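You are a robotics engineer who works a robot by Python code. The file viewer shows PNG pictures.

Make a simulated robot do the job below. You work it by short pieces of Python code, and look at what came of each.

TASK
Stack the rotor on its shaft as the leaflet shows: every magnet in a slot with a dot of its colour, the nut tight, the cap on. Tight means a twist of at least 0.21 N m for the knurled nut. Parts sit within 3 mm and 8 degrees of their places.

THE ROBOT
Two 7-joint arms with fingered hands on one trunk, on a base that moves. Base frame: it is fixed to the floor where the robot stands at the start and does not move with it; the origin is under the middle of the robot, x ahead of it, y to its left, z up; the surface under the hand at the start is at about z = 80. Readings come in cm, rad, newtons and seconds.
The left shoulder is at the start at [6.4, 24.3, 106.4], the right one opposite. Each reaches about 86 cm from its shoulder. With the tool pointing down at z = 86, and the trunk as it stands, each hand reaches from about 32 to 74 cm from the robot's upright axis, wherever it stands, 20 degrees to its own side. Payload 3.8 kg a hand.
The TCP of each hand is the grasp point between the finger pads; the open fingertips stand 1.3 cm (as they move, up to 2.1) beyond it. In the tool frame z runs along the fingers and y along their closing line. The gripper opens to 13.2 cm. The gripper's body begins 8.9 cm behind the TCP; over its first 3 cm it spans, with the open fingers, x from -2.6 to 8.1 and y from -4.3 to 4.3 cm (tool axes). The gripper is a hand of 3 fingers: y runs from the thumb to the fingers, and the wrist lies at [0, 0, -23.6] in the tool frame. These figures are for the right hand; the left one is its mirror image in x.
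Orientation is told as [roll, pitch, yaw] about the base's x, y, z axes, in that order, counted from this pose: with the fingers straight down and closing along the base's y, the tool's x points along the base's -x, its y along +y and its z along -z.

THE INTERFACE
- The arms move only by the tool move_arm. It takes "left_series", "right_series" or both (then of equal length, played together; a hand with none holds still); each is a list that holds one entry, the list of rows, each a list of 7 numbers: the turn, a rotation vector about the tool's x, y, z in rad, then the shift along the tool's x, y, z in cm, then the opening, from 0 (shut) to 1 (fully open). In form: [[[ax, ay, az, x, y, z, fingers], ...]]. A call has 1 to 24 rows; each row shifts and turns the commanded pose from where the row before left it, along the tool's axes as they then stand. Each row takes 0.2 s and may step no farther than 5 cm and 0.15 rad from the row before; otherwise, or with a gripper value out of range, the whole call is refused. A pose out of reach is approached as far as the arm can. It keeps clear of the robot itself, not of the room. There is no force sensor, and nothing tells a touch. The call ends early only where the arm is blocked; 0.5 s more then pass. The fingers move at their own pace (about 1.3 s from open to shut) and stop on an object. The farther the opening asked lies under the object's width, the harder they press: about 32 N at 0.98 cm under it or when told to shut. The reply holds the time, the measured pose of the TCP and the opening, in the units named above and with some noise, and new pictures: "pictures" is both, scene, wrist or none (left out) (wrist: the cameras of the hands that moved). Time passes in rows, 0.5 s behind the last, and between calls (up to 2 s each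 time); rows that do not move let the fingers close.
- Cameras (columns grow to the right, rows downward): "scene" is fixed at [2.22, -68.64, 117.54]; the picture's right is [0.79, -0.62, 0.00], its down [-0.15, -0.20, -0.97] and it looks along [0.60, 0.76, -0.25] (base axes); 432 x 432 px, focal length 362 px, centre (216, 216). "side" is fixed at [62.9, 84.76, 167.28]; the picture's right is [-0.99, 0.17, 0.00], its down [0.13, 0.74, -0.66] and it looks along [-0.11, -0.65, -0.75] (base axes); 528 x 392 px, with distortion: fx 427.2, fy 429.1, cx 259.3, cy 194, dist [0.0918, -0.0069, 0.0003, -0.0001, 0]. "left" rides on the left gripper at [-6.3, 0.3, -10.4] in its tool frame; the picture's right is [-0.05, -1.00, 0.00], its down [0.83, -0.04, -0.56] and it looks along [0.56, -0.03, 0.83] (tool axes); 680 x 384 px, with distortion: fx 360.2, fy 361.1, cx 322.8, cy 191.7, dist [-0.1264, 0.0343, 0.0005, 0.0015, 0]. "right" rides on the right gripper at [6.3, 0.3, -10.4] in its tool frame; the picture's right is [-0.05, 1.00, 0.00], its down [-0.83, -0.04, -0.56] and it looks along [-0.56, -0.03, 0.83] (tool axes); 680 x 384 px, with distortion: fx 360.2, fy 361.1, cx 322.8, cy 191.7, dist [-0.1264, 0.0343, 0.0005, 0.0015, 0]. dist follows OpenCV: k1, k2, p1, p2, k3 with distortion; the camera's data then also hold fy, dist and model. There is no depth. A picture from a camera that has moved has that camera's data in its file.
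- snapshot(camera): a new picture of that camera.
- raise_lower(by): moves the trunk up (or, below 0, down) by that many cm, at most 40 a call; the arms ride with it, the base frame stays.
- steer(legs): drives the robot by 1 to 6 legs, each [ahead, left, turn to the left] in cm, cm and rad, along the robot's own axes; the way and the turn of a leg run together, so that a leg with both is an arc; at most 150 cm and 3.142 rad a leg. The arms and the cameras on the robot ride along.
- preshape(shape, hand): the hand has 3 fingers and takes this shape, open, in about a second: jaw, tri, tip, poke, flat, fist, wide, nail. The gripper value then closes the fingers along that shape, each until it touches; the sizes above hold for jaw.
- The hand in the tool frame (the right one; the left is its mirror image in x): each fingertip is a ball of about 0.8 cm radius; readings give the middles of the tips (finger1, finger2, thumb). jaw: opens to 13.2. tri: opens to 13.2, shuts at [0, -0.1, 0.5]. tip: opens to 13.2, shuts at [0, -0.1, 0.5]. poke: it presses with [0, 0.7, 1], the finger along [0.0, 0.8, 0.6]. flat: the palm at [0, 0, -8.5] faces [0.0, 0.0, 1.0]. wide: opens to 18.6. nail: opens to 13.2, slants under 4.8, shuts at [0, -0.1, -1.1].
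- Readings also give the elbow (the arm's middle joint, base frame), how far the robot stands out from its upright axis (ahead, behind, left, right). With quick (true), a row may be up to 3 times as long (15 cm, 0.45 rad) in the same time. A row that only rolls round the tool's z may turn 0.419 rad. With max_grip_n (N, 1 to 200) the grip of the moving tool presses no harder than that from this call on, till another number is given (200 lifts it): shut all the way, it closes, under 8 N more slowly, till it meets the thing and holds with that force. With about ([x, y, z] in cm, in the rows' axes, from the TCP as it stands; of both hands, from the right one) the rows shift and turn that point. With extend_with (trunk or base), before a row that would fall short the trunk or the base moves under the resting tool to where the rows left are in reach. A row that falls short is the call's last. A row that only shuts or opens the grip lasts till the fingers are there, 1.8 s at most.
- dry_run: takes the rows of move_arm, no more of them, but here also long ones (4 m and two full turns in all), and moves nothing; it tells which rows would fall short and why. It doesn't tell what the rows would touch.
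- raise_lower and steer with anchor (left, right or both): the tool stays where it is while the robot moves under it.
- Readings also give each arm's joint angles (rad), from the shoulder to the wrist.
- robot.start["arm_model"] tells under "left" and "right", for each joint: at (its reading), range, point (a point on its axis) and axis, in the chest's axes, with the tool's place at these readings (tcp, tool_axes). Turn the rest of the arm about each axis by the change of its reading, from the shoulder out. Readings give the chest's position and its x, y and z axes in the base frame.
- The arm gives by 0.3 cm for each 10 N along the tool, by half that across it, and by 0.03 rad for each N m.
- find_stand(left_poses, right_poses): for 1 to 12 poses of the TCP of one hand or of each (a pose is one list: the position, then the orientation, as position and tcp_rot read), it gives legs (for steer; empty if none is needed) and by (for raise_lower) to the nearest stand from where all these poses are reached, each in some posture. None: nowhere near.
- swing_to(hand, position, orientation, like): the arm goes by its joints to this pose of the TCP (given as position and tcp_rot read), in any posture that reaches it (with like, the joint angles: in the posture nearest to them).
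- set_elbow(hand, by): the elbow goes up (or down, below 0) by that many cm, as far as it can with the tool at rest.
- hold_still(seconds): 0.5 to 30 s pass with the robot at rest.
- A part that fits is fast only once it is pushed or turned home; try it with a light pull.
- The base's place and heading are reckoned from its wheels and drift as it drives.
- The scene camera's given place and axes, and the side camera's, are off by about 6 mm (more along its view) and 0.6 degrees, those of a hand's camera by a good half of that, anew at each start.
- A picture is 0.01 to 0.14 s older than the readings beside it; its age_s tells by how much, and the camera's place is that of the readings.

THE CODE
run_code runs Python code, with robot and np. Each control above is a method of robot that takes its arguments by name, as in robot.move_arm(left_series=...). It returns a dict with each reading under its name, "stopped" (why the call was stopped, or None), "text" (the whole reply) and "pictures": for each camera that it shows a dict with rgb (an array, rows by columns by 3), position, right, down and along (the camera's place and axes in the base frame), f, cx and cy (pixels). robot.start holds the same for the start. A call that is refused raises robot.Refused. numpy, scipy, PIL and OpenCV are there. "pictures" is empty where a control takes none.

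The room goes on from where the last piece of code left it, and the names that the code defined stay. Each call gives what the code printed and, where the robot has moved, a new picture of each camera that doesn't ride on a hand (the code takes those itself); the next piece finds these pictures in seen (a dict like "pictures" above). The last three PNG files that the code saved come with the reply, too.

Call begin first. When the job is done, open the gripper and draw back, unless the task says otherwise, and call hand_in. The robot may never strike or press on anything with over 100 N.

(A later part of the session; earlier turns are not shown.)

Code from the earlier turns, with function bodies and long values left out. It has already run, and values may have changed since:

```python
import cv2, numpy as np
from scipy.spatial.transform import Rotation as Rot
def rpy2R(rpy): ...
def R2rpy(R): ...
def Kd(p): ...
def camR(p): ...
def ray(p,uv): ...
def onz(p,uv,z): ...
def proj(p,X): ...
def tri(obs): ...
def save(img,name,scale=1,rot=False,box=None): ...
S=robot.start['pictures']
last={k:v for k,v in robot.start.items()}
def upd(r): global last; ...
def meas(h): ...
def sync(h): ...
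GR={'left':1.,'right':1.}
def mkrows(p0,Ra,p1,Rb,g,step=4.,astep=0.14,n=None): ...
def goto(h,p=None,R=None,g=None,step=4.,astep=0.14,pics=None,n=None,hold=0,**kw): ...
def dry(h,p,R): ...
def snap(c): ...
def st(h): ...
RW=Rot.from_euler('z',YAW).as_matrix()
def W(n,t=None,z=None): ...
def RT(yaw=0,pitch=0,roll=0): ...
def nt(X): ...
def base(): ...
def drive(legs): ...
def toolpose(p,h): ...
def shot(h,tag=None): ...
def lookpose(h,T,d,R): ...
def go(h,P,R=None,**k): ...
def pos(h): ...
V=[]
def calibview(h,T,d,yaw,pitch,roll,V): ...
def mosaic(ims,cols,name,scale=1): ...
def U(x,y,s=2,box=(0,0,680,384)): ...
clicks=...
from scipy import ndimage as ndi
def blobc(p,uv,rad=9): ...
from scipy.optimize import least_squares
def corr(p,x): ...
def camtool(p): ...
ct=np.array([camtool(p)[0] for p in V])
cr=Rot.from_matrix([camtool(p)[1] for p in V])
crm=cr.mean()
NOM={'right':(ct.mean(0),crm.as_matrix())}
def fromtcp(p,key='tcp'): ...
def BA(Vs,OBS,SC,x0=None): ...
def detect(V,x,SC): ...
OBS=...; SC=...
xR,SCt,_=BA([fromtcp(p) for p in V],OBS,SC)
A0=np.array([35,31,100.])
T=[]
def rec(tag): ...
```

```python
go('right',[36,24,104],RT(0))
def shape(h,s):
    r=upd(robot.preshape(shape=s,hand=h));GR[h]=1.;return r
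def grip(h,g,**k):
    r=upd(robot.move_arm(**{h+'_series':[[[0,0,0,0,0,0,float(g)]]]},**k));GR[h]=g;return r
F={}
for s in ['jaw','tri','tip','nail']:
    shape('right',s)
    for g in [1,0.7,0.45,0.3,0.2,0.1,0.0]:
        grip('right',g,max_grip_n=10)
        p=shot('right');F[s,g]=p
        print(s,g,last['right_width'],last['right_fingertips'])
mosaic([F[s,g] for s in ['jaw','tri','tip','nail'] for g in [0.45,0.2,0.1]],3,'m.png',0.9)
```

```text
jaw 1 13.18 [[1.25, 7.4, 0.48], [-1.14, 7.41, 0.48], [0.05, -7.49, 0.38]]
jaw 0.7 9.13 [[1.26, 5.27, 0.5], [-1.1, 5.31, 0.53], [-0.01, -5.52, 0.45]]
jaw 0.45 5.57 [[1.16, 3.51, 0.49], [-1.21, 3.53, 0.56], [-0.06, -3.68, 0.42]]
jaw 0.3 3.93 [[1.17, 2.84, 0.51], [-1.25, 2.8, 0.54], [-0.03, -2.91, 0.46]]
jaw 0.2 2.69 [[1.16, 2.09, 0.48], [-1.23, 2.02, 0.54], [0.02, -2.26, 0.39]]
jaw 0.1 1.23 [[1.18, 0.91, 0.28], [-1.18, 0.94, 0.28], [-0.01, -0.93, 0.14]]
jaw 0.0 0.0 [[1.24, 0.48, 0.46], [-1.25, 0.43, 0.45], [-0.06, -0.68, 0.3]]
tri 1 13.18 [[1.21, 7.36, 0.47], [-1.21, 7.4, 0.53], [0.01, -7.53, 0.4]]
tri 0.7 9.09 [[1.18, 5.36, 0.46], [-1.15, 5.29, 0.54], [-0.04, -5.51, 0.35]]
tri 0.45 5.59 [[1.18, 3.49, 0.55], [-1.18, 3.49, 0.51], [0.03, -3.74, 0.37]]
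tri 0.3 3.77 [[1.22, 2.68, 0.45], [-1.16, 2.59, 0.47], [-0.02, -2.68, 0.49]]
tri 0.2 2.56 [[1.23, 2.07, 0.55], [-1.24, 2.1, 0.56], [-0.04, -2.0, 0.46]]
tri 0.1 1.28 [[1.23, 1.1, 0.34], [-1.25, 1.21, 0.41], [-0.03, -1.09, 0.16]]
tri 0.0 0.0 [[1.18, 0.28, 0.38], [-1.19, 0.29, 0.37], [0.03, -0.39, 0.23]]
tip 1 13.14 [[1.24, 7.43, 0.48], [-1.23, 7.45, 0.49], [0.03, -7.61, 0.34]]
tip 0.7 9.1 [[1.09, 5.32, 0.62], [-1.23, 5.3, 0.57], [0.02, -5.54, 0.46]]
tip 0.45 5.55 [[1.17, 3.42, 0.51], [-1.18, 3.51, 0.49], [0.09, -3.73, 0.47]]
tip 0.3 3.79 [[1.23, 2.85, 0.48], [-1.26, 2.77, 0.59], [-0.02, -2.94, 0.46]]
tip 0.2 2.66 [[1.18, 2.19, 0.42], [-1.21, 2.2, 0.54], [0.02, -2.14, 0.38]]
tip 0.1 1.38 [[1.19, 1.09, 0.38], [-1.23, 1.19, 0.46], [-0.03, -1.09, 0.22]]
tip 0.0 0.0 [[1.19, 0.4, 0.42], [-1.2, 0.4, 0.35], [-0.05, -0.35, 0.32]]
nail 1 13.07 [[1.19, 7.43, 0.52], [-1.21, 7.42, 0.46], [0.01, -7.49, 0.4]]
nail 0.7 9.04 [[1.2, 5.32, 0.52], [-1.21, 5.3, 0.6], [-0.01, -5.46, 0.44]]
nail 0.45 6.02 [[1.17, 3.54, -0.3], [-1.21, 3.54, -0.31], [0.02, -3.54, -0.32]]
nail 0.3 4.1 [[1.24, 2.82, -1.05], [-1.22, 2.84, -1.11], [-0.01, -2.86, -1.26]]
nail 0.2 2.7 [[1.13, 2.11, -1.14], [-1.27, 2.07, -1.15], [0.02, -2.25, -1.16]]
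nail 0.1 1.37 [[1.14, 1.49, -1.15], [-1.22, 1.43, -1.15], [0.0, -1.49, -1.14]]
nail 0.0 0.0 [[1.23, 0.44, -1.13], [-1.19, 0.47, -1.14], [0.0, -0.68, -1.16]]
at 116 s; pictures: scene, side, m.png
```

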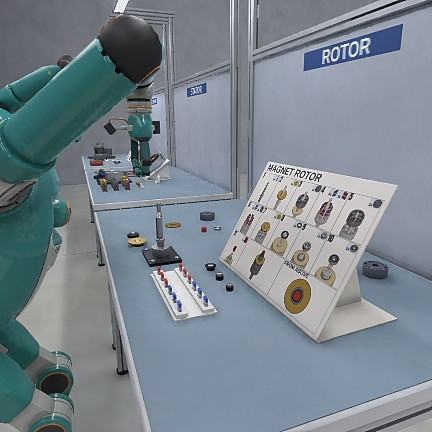

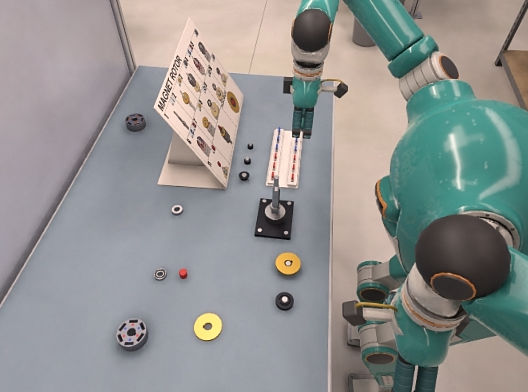

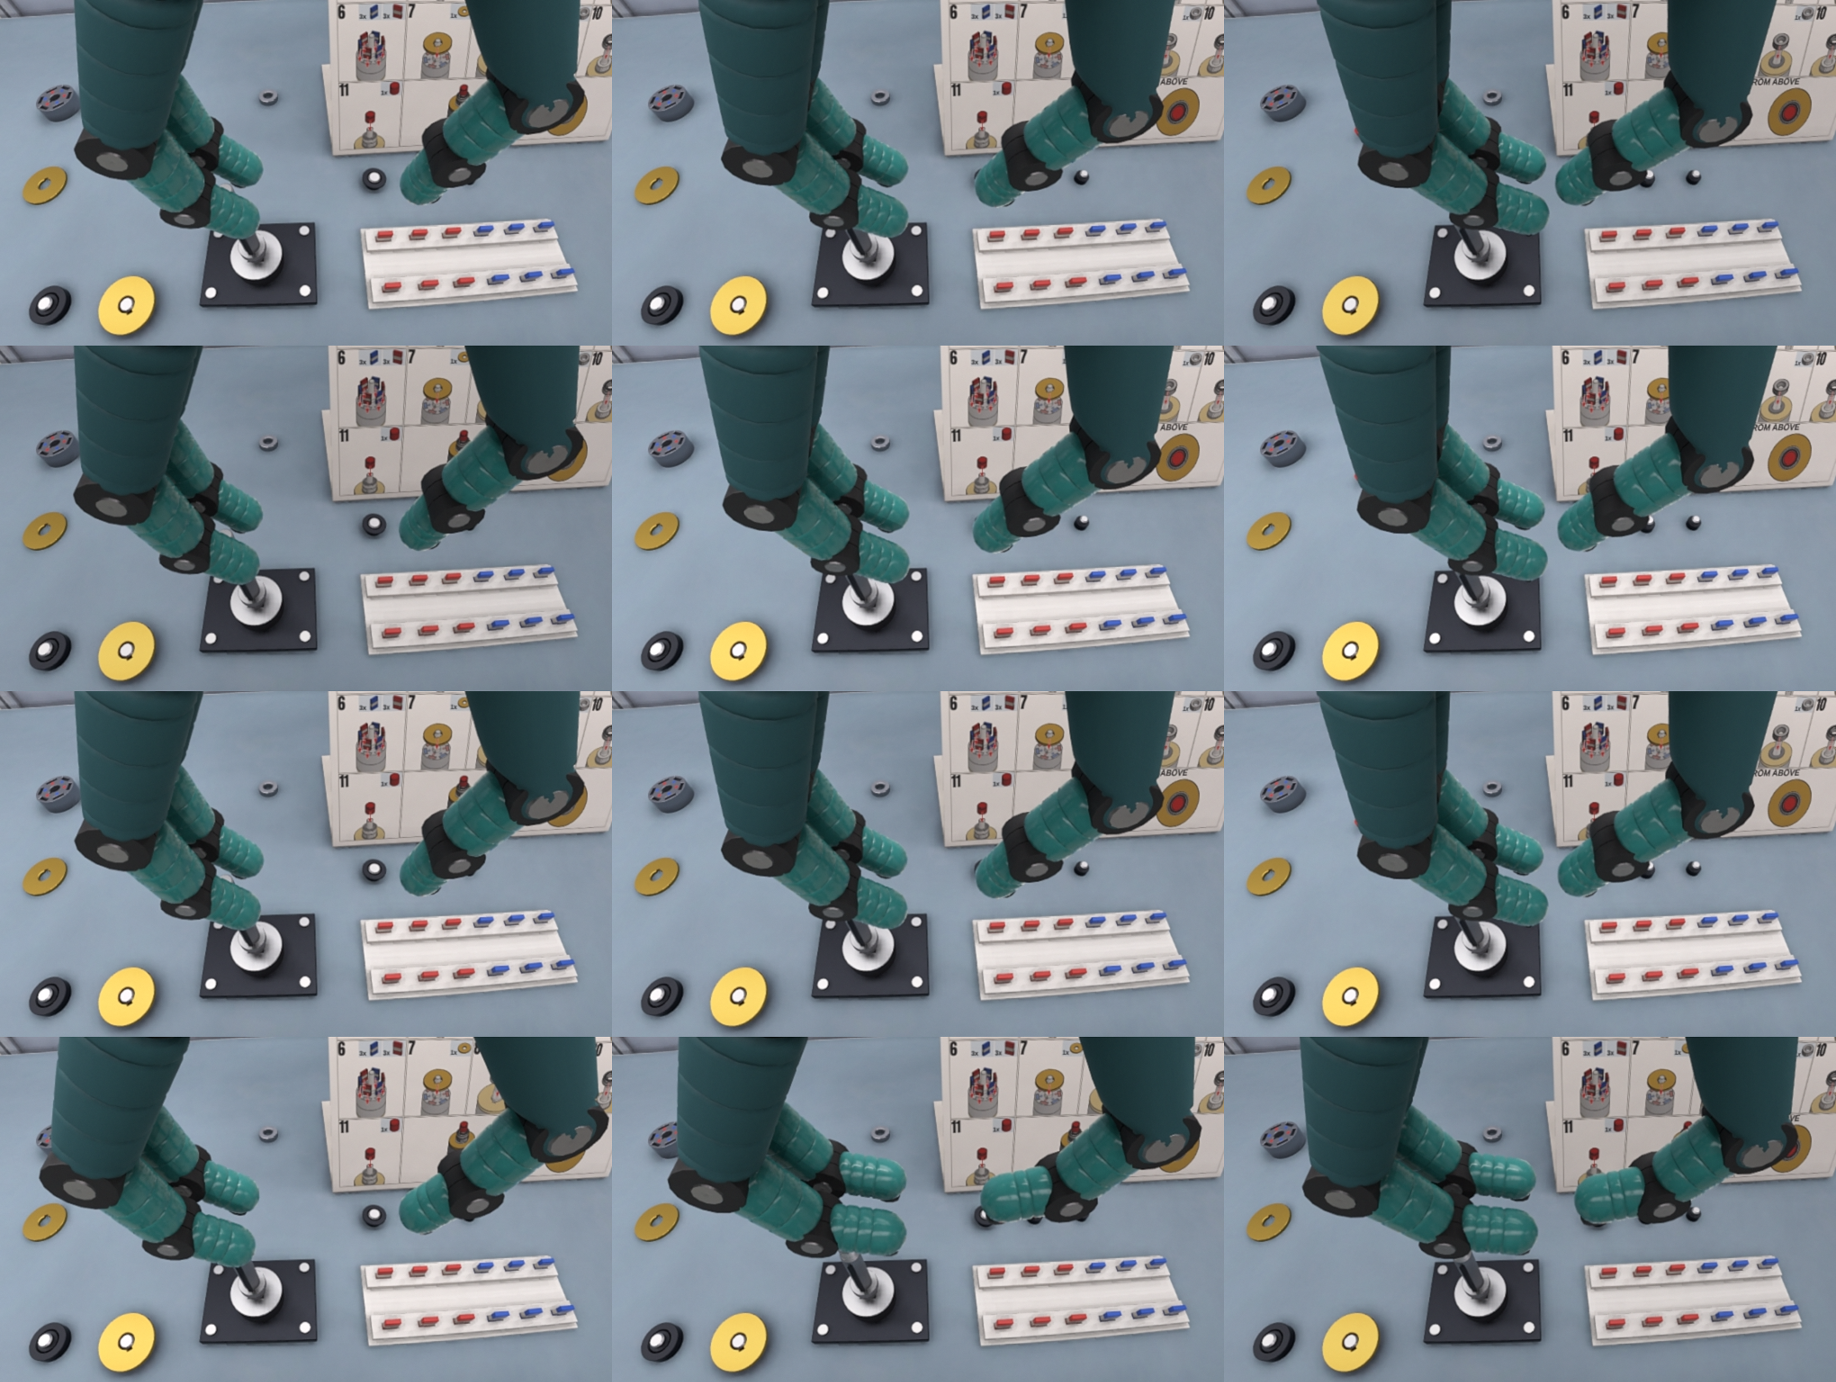

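```python
shape('right','jaw')
HE={'right':xR}
def toolcam(h,p=None):
    t,M=NOM[h]
    q={k:S[h][k] for k in('f','cx','cy','fy','dist')};q['position']=t;q['right'],q['down'],q['along']=M
    return corr(q,HE[h])
def ballpts(q,c,r,n=40):
    v=c-q['position'];d=np.linalg.norm(v);v=v/d
    a=np.cross(v,[0.3,0.5,0.8]);a/=np.linalg.norm(a);b=np.cross(v,a)
    rr=r*np.sqrt(1-r*r/d/d);cc=c-v*r*r/d
    th=np.linspace(0,2*np.pi,n)
    return cc+rr*(np.cos(th)[:,None]*a+np.sin(th)[:,None]*b)
def overlay(p,curves,box=None,s=4,rot=True,col=(255,255,0),gain=1.0,dots=False):
    img=p['rgb'] if isinstance(p,dict) else p
    if box is None: box=(0,0,img.shape[1],img.shape[0])
    box=[int(b) for b in box]
    pad=300;img=np.pad(img,((pad,pad),(pad,pad),(0,0)))
    im=cv2.resize(np.ascontiguousarray(img[box[1]+pad:box[3]+pad,box[0]+pad:box[2]+pad]),None,fx=s,fy=s,interpolation=cv2.INTER_CUBIC)
    if gain!=1: im=(255*(im/255.)**(1/gain)).astype(np.uint8)
    for c in curves:
        cc=col
        if isinstance(c,tuple): c,cc=c
        pts=((np.array(c).reshape(-1,2)-box[:2]+0.5)*s-0.5)
        if dots or len(pts)==1:
            for q in pts: cv2.circle(im,(int(q[0]*16),int(q[1]*16)),20,cc,-1,cv2.LINE_AA,4)
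        else: cv2.polylines(im,[(pts*16).astype(np.int32)],False,cc,1,cv2.LINE_AA,4)
    return np.ascontiguousarray(im[::-1,::-1]) if rot else im
q=toolcam('right');print(q['position'],q['along'])
ims=[]
for k in [('jaw',1),('jaw',0.45),('tip',0.2),('nail',0.2)]:
    p=F[k];ims.append(overlay(p,[proj(q,ballpts(q,c,0.8)) for c in p['tips']],box=(70,90,600,260),s=3))
mosaic(ims,1,'m.png')
```

```text
[  6.56    0.608 -10.409] [-0.557 -0.025  0.83 ]
at 117 s; pictures: scene, side
```

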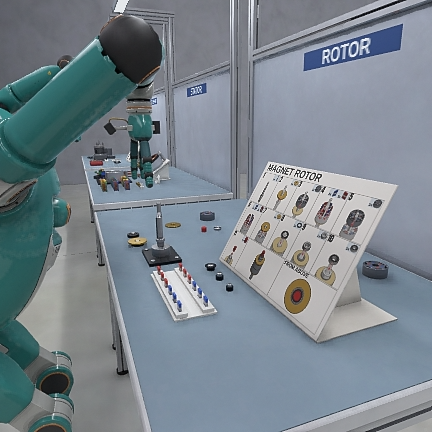

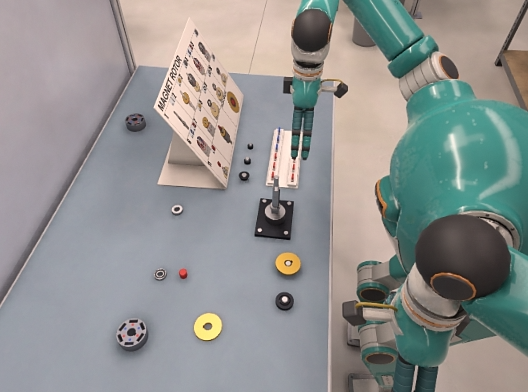

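View /workdir/runs/start0/m.png

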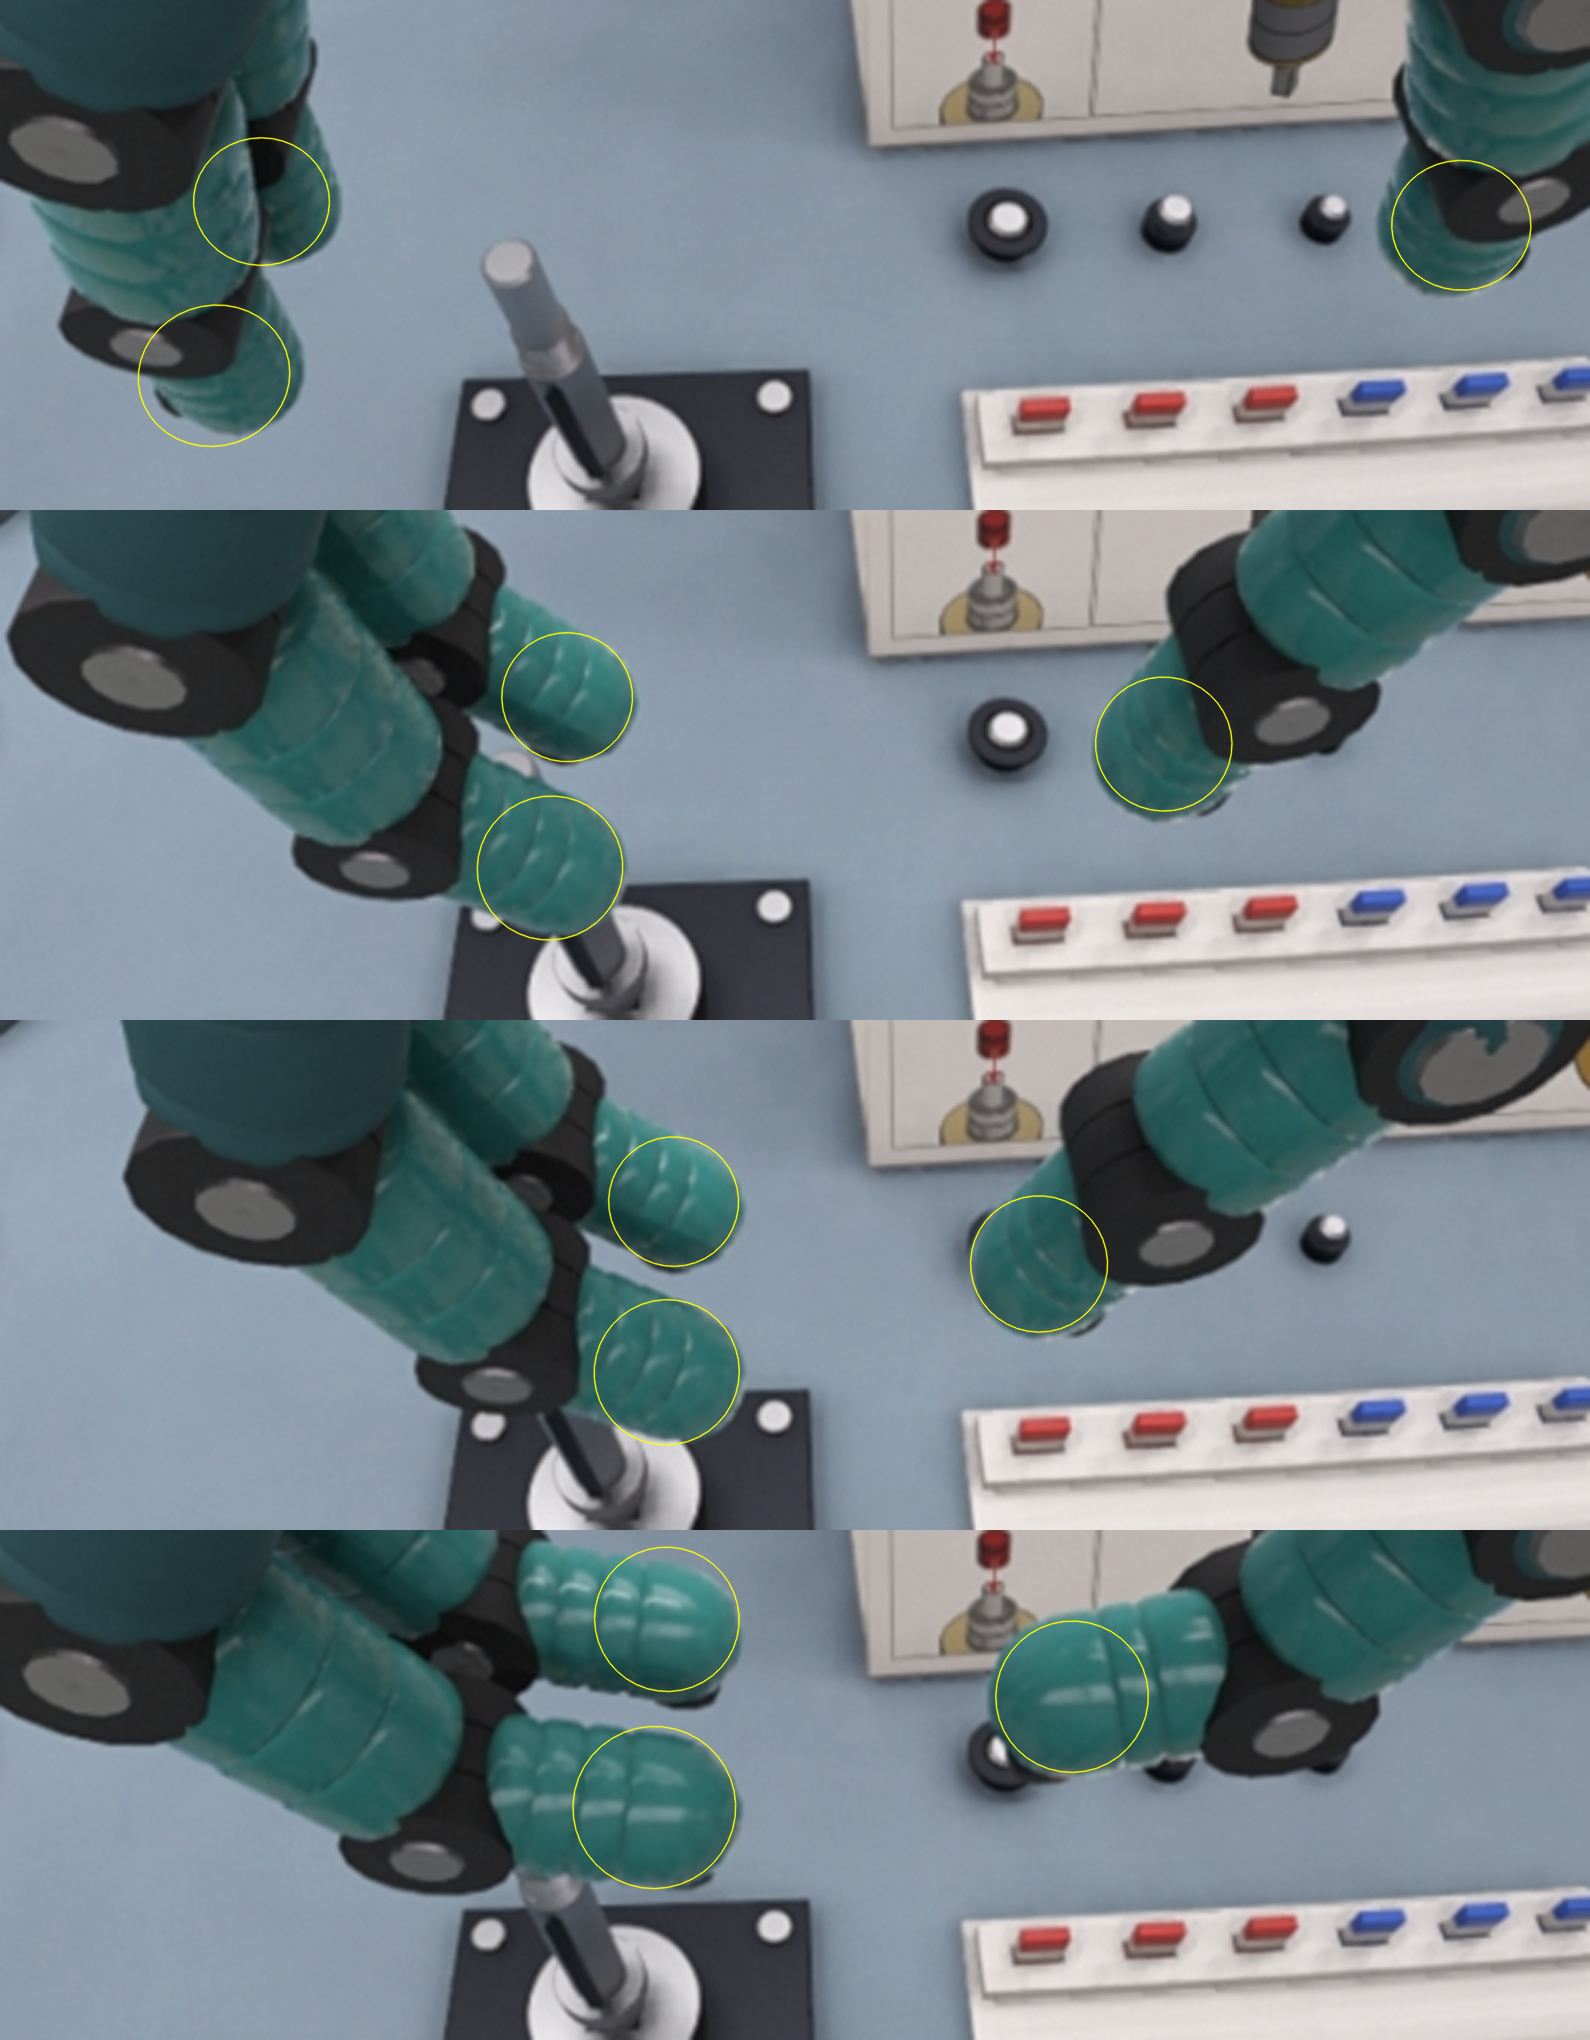

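```python
def prep(p,sig=0.6):
    if '_f' not in p:
        p['_f']=cv2.GaussianBlur(p['rgb'].astype(np.float32),(0,0),sig)
    return p['_f']
def sample(img,pts):
    return np.stack([ndi.map_coordinates(img[...,c],[pts[...,1],pts[...,0]],order=1,mode='nearest') for c in range(3)],-1)
def edges(p,uv,nr,rng=4,wv=None,sign=0,sigc=None):
    """strongest edge along nr (unit normals). returns offsets, strengths"""
    img=prep(p);s=np.arange(-rng-0.75,rng+0.751,0.25)
    pts=uv[:,None,:]+s[None,:,None]*nr[:,None,:]
    v=sample(img,pts)
    d=(v[:,6:]-v[:,:-6])/1.5; sc=s[3:-3]
    if wv is None: g=np.linalg.norm(d,axis=2)/np.sqrt(3)
    else:
        g=d@np.array(wv,float)
        g=np.abs(g) if sign==0 else g*sign
    gw=g*(np.exp(-0.5*(sc/sigc)**2)[None] if sigc else 1)
    k=gw.argmax(1);off=np.zeros(len(uv));stg=np.zeros(len(uv))
    for i,kk in enumerate(k):
        while 0<kk<len(sc)-1 and (g[i,kk+1]>g[i,kk] or g[i,kk-1]>g[i,kk]): kk+=1 if g[i,kk+1]>g[i,kk-1] else -1
        if kk<=0 or kk>=len(sc)-1: continue
        lo=max(0,kk-3);hi=min(len(sc),kk+4);w=np.clip(g[i,lo:hi]-0.6*g[i,kk],0,None)
        if w.sum()<=0: continue
        off[i]=(w*sc[lo:hi]).sum()/w.sum();stg[i]=g[i,kk]
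    bad=(uv[:,0]<rng+2)|(uv[:,0]>img.shape[1]-rng-3)|(uv[:,1]<rng+2)|(uv[:,1]>img.shape[0]-rng-3)
    stg[bad]=0
    return off,stg
# fingertip outline points (inner ends)
q=toolcam('right');TE=[]
for k,p in F.items():
    if k[1]<0.2: continue
    for j,c in enumerate(p['tips']):
        P3=ballpts(q,c,0.8,60);uv=proj(q,P3);cc=proj(q,c);nr=uv-cc;nr/=np.linalg.norm(nr,axis=1)[:,None]
        inward=np.array([-1,0.]) if j<2 else np.array([1,0.])
        dirv=inward+np.array([0,-0.5 if k[0]!='nail' else 0]);dirv/=np.linalg.norm(dirv)
        m=nr@dirv>0.6
        off,sg=edges(p,uv[m],nr[m],rng=6,wv=[1,-0.5,0.0],sign=1)
        ok=sg>8
        TE.append((k,j,c,(uv[m]+off[:,None]*nr[m])[ok]))
def tipres(x,rad,dc=None):
    t,M=NOM['right'];q={k:S['right'][k] for k in('f','cx','cy','fy','dist')};q['position']=t;q['right'],q['down'],q['along']=M;q=corr(q,x)
    out=[]
    for i,(k,j,c,uv) in enumerate(TE):
        if len(uv)<6: continue
        v=ray(q,uv);d=c-q['position']
        dist=np.linalg.norm(np.cross(v,d),axis=1)
        out.append((dist-rad[int(j==2)])/0.04/np.sqrt(len(uv)/2))
    return np.concatenate(out)
def avgpose(p):
    a=fromtcp(p);q=dict(p);q['position']=(a['position']+p['position'])/2
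    q['right'],q['down'],q['along']=Rot.from_matrix([camR(a),camR(p)]).mean().as_matrix();return q
VA=[avgpose(p) for p in V]
def f(z,usetips=True):
    x=z[:6];X=z[6:18].reshape(4,3);rad=z[18:20];D=z[20:].reshape(-1,6)
    Q=[corr(corr(p,x),d) for p,d in zip(VA,D)]
    r=[(proj(Q[i],X[j])-uv)/0.15 for i,j,uv in OBS]+[x[:3]/0.008,x[3:]/0.4,(D[:,:3]/0.001).ravel(),(D[:,3:]/0.04).ravel(),(rad-0.82)/0.1]
    if usetips: r.append(tipres(x,rad))
    return np.concatenate(r)
for ut in (False,True):
    s=least_squares(f,np.r_[xR,SCt.ravel(),0.8,0.8,np.zeros(6*len(V))],loss='soft_l1',f_scale=2,args=(ut,))
    cov=np.linalg.inv(s.jac.T@s.jac)
    print(s.x[:6],'sd',np.sqrt(np.diag(cov))[:6],s.x[18:20]);X=nt(s.x[6:18].reshape(4,3));print(X,np.linalg.norm(X-np.roll(X,1,0),axis=1));r=f(s.x,ut);print('pix',r[:2*len(OBS)].std()*0.15,'pose sd',s.x[20:].reshape(-1,6).std(0))
```

```text
[ 0.002 -0.003  0.     0.374 -0.219 -0.263] sd [0.002 0.002 0.004 0.076 0.066 0.285] [0.82 0.82]
[[44.28  35.394 81.331]
 [37.703 35.47  81.34 ]
 [37.596 25.899 81.314]
 [44.176 25.827 81.32 ]] [9.568 6.577 9.572 6.58 ]
pix 0.05043156367905801 pose sd [0.    0.001 0.    0.028 0.023 0.02 ]
[ 0.001 -0.003  0.002  0.385 -0.17  -0.586] sd [0.001 0.001 0.002 0.028 0.019 0.031] [0.751 0.828]
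[[44.303 35.443 81.323]
 [37.66  35.508 81.335]
 [37.568 25.842 81.311]
 [44.214 25.781 81.314]] [9.663 6.643 9.667 6.647]
pix 0.0507181246612377 pose sd [0.    0.001 0.    0.027 0.023 0.021]
at 117 s; pictures: none, as the robot has not moved
```

```python
def f2(z):
    X=z[6:18].reshape(4,3);d=np.linalg.norm(X-np.roll(X,1,0),axis=1)
    return np.r_[f(z,True),(d-[9.6,6.6,9.6,6.6])/0.01]
s=least_squares(f2,s.x,loss='soft_l1',f_scale=2)
HE['right']=s.x[:6].copy();SCR=s.x[6:18].reshape(4,3).copy();print(HE,s.x[18:20],nt(SCR),nt(SCR.mean(0)))
D=s.x[20:].reshape(-1,6)
def toT(q):
    q=dict(q);q['position']=nt(q['position']);q['right'],q['down'],q['along']=camR(q)@RW;return q
VT=[toT(corr(corr(p,HE['right']),d)) for p,d in zip(VA,D)]   # cameras in bench frame (n,t,z)
def cam(p): return toT(corr(avgpose(p),HE[p['h']]))
FID=nt(SCR);SH=FID.mean(0)[:2]
def circ(c,r,R=np.eye(3),n=48,a0=0,a1=2*np.pi):
    th=np.linspace(a0,a1,n);return np.array(c)+(r*np.c_[np.cos(th),np.sin(th),0*th])@R.T
# rectify the vertical plane through the shaft axis, facing each camera
def rectv(q,c,half=3.,z0=80,z1=98,res=50,gain=1.):
    d=np.array([c[0],c[1]])-q['position'][:2];d/=np.linalg.norm(d);e=np.array([d[1],-d[0]])
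    a,z=np.meshgrid(np.arange(-half,half,1/res),np.arange(z1,z0,-1/res))
    X=np.stack([c[0]+a*e[0],c[1]+a*e[1],z],-1)
    uv=proj(q,X.reshape(-1,3)).reshape(*a.shape,2).astype(np.float32)
    im=cv2.remap(q['rgb'],uv[...,0],uv[...,1],cv2.INTER_CUBIC)
    im=(255*(im/255.)**(1/gain)).astype(np.uint8)
    for zz in range(int(np.ceil(z0)),int(z1)+1):
        y=int((z1-zz)*res);cv2.line(im,(0,y),(12,y),(255,255,0),1);cv2.putText(im,str(zz),(14,y+4),0,0.4,(255,255,0),1)
    for aa in np.arange(-np.floor(half),half,1):
        x=int((aa+half)*res);cv2.line(im,(x,0),(x,12),(255,255,0),1)
    return im
mosaic([rectv(VT[i],SH,gain=1.3) for i in (9,1,3,11,4,13)],6,'m.png')
```

```text
{'right': array([ 0.003, -0.003,  0.002,  0.387, -0.206, -0.543])} [0.758 0.837] [[44.276 35.417 81.498]
 [37.674 35.481 81.499]
 [37.583 25.874 81.477]
 [44.187 25.813 81.49 ]] [40.93  30.646 81.491]
at 117 s; pictures: m.png
```

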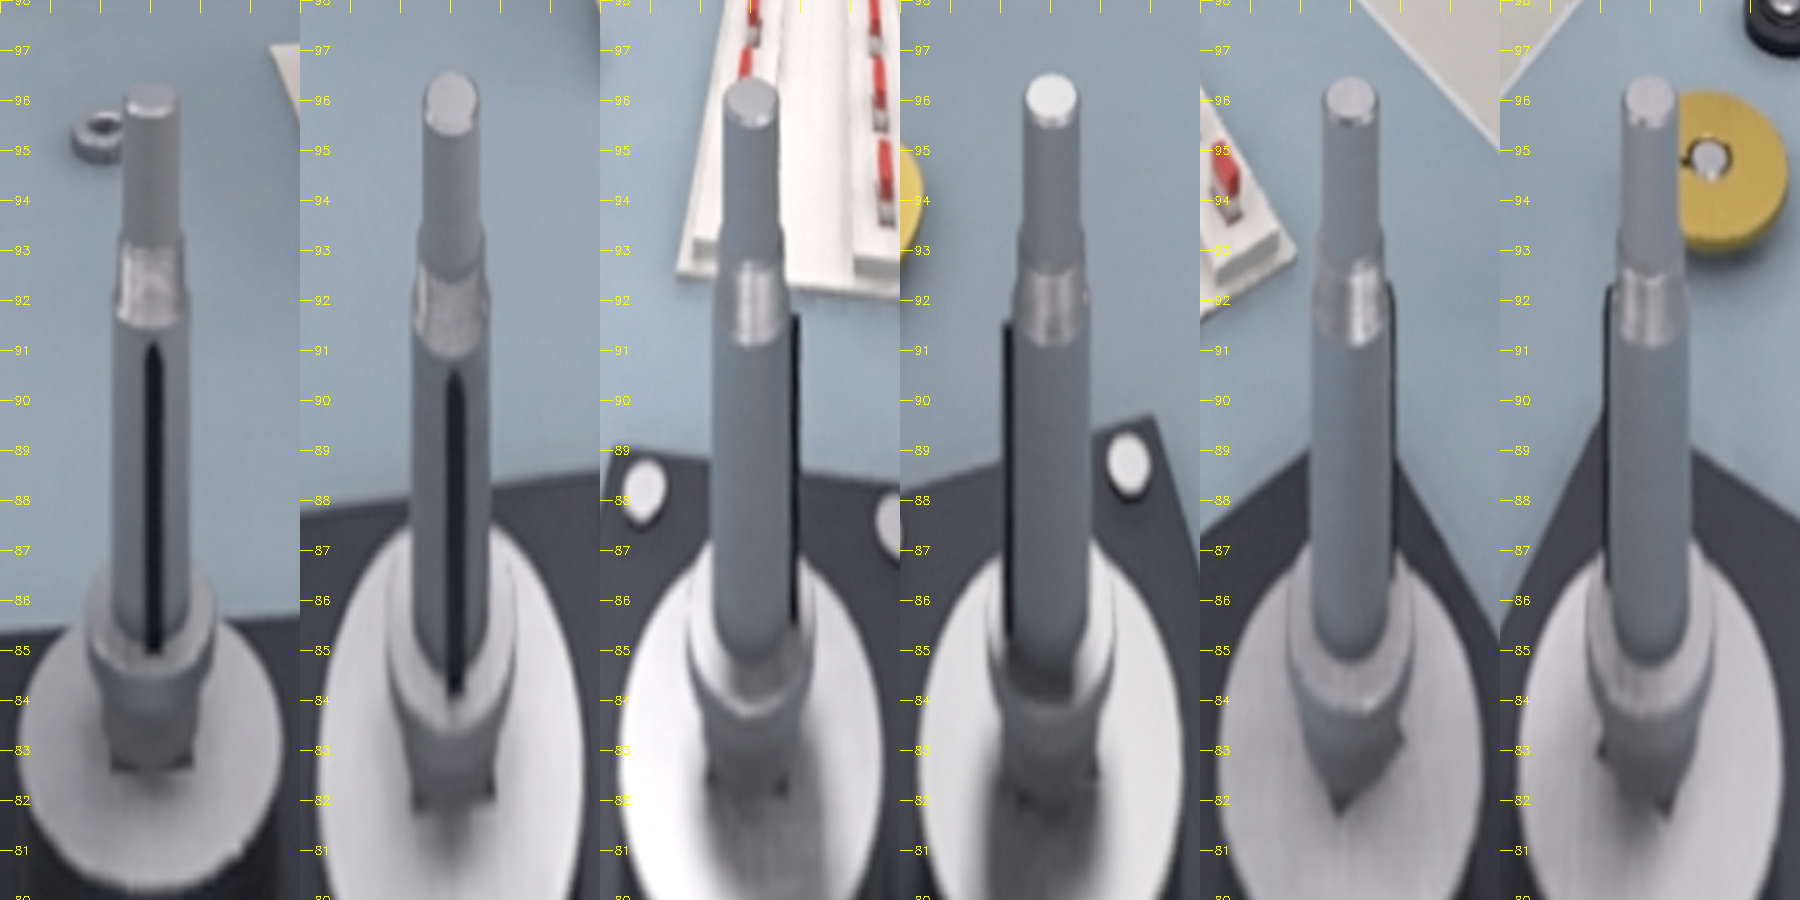

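```python
def look(h,T,d,yaw=0,pitch=0,roll=0,safe=None,hold=1):
    R=RW@Rot.from_euler('z',yaw).as_matrix()@rpy2R([roll,pitch,0])
    tcp=lookpose(h,T,d,R)
    if safe is not None:
        p0=pos(h);pt=nt(tcp)
        go(h,[p0[0],p0[1],max(safe,p0[2])]);go(h,[pt[0],pt[1],max(safe,pt[2])],R,astep=0.12)
    goto(h,tcp,R,step=3,astep=0.12,hold=hold)
    return shot(h)
def recth(q,c,z,half=4.,res=100,gain=1.,curves=[],halft=None):
    # top view: up = +n, left = +t
    ht=halft or half
    t,n=np.meshgrid(c[1]+ht-(np.arange(int(2*ht*res))+0.5)/res,c[0]+half-(np.arange(int(2*half*res))+0.5)/res)
    X=np.stack([n,t,0*n+z],-1)
    uv=proj(q,X.reshape(-1,3)).reshape(*n.shape,2).astype(np.float32)
    im=cv2.remap(q['rgb'],uv[...,0],uv[...,1],cv2.INTER_CUBIC)
    im=(255*(im/255.)**(1/gain)).astype(np.uint8)
    for k in np.arange(np.ceil(c[0]-half),c[0]+half):
        y=int((c[0]+half-k)*res);cv2.line(im,(0,y),(12,y),(255,0,255),1);cv2.putText(im,str(int(k)),(14,y+4),0,0.4,(255,0,255),1)
    for k in np.arange(np.ceil(c[1]-ht),c[1]+ht):
        x=int((c[1]+ht-k)*res);cv2.line(im,(x,0),(x,12),(255,0,255),1);cv2.putText(im,str(int(k)),(x-8,24),0,0.4,(255,0,255),1)
    for cv in curves:
        cv=np.array(cv);pts=np.c_[(c[1]+ht-cv[:,1])*res-0.5,(c[0]+half-cv[:,0])*res-0.5]
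        cv2.polylines(im,[(pts*16).astype(np.int32)],False,(0,255,0),1,cv2.LINE_AA,4)
    return im
PL=[look('right',[36.7,44,82],19,0,0.3,safe=102),look('right',[36.7,44,82],19,0,-0.1),]
MG=[look('right',[42,13,82],19,0,0.3,safe=102),look('right',[42,13,82],19,0,-0.2)]
mosaic(PL+MG,2,'m.png',1.4)
```

```text
at 129 s; pictures: scene, side, m.png
```

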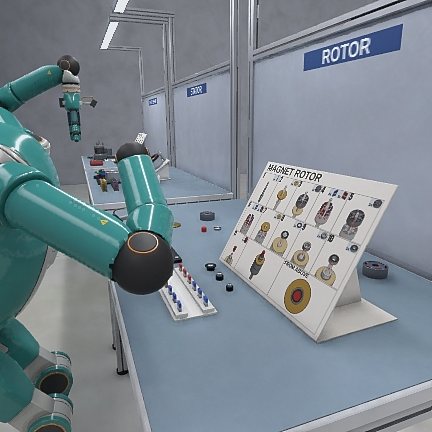

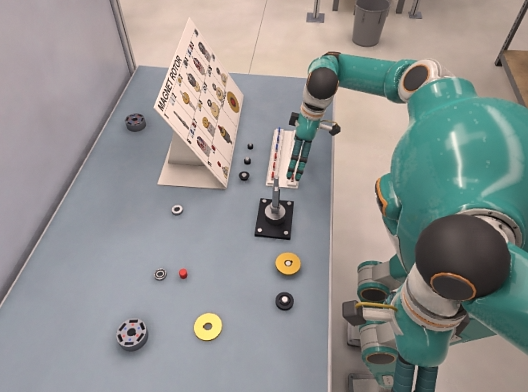

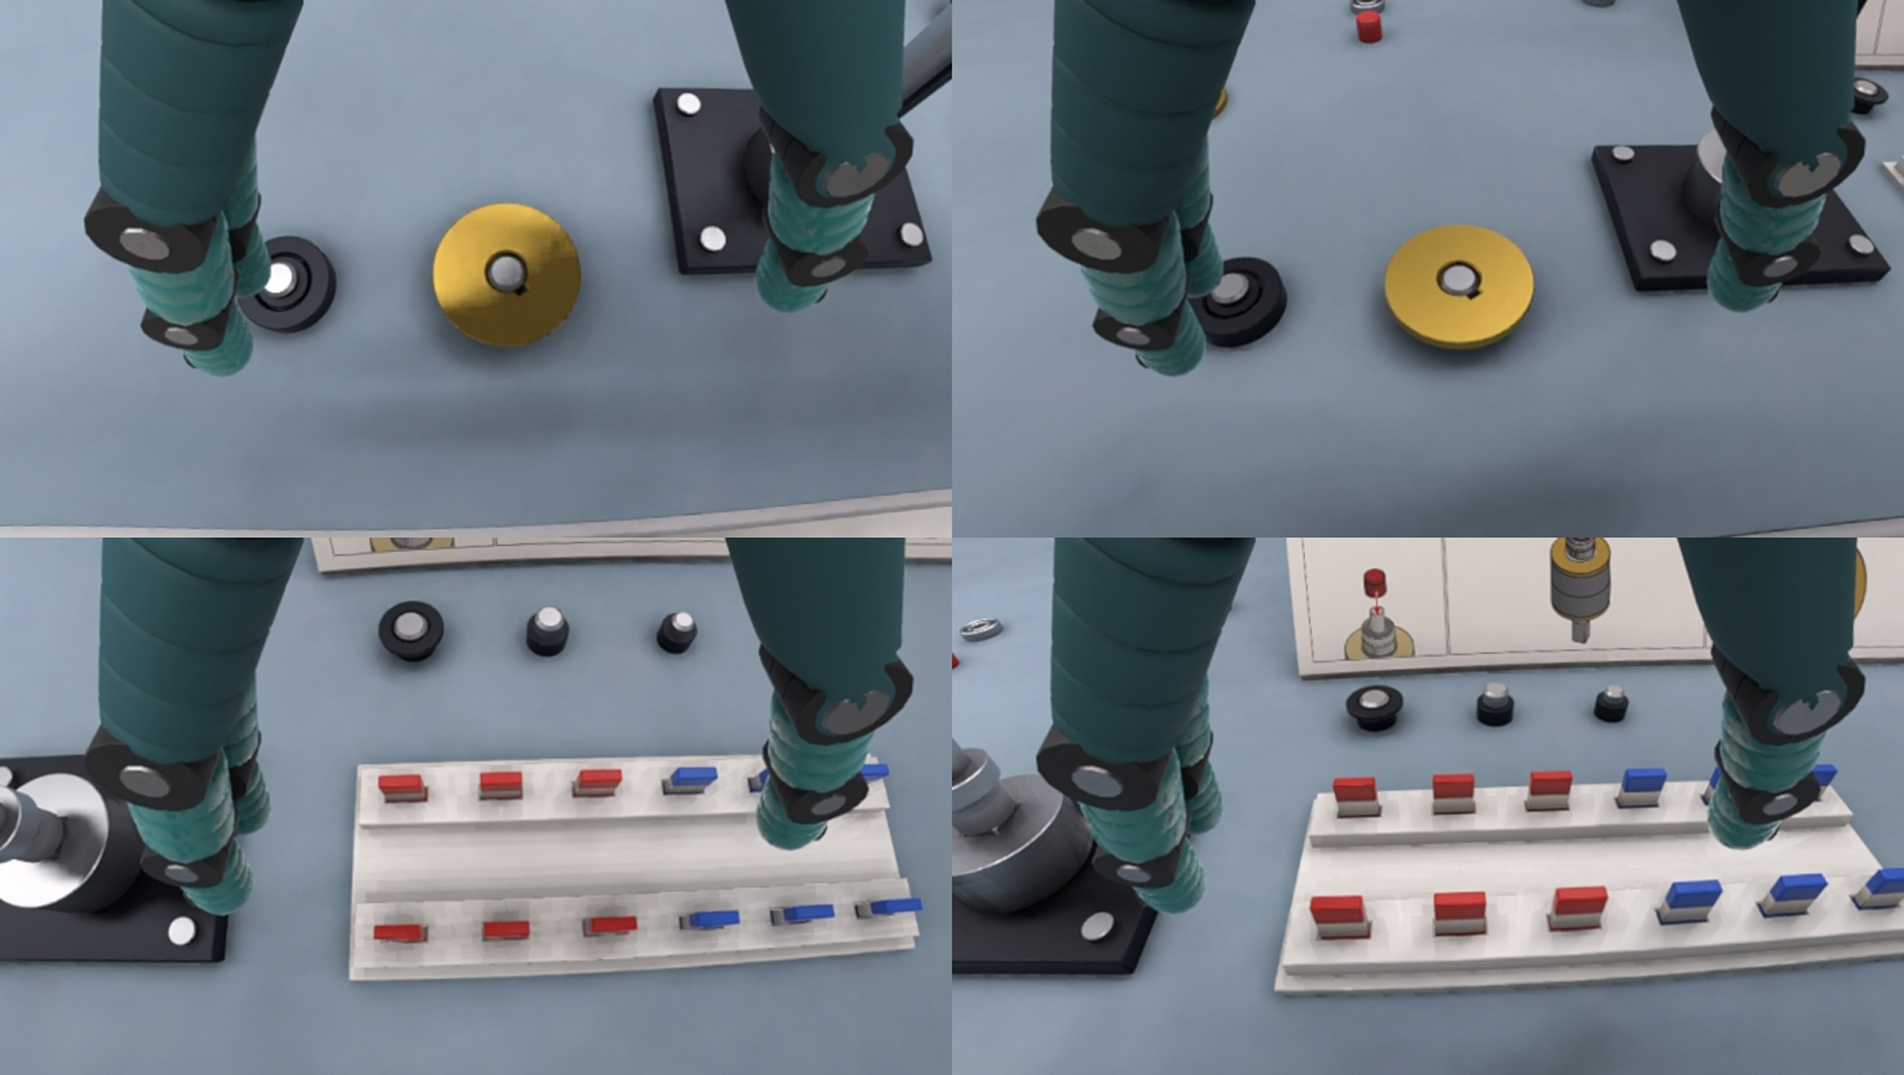

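```python
st('right');print(nt(last['right_elbow']))
go('right',[36,13,100],RT(0))
st('right');print(nt(last['right_elbow']))
PLc=[cam(p) for p in PL];MGc=[cam(p) for p in MG]
def Um(x,y,s=1.4):
    return U(x%(680*s),y%(384*s),s)
for n,cs,pts in [('peg',PLc,[(506,272),(1459,278)]),('plL',PLc,[(433,272),(1385,284)]),('plR',PLc,[(581,274),(1534,284)]),
  ('m_topL',MGc,[(483,923),(1433,893)]),('m_topR',MGc,[(529,922),(1485,892)]),('far_topL',MGc,[(480,774),(1432,775)]),('far_topR',MGc,[(522,773),(1474,774)]),
  ('trayFL',MGc,[(349,980),(1275,992)]),('railFL',MGc,[(355,952),(1283,966)]),('washerpeg',MGc,[(409,626),(1374,699)]),('screw',MGc,[(182,931),(1098,926)])]:
    print(n,tri([(c,Um(*q)) for c,q in zip(cs,pts)]))
mosaic([recth(c,[36.9,44],81.9,3.5) for c in PLc],2,'a.png')
mosaic([overlay(MG[1],[],box=(250,50,450,250),s=5),overlay(MG[0],[],box=(250,50,450,250),s=5)],2,'b.png',0.9)
```

```text
right [39.25, 2.33, 86.56] [0.002, -0.199, -0.282] w 13.17 q [1.178, 1.063, -0.447, 2.51, 1.354, -2.004, -0.12] elb [23.76, -20.79, 96.71]
[ 28.66  -13.242  96.71 ]
right [38.22, 2.28, 100.07] [0.005, -0.001, -0.282] w 13.17 q [1.728, 1.293, -0.62, 2.26, 1.984, -1.934, -0.108] elb [25.19, -21.91, 112.06]
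[ 30.348 -13.913 112.06 ]
peg (array([36.457, 44.177, 81.567]), [array([ 0.9, -0. ]), array([-0.9,  0. ])])
plL (array([36.725, 47.141, 81.036]), [array([ 1.2, -0.1]), array([-1.2,  0. ])])
plR (array([36.404, 41.122, 81.045]), [array([ 1.2, -0. ]), array([-1.2,  0.1])])
m_topL (array([37.384, 14.213, 82.903]), [array([ 0.5, -0. ]), array([-0.6,  0. ])])
m_topR (array([37.349, 12.612, 82.881]), [array([ 0.5, -0. ]), array([-0.6,  0. ])])
far_topL (array([42.882, 14.141, 82.888]), [array([ 0.7, -0. ]), array([-0.6,  0. ])])
far_topR (array([42.867, 12.539, 82.868]), [array([ 0.4, -0. ]), array([-0.4,  0. ])])
trayFL (array([35.538, 19.528, 80.303]), [array([-0.2,  0. ]), array([ 0.3, -0. ])])
railFL (array([36.599, 19.441, 80.06 ]), [array([ 1. , -0.2]), array([-1.1,  0.1])])
washerpeg (array([50.856, 17.142, 81.316]), [array([-0.2,  0. ]), array([0.2, 0. ])])
screw (array([37.482, 25.924, 81.39 ]), [array([-0.3,  0.1]), array([ 0.3, -0. ])])
at 131 s; pictures: scene, side, a.png, b.png
```

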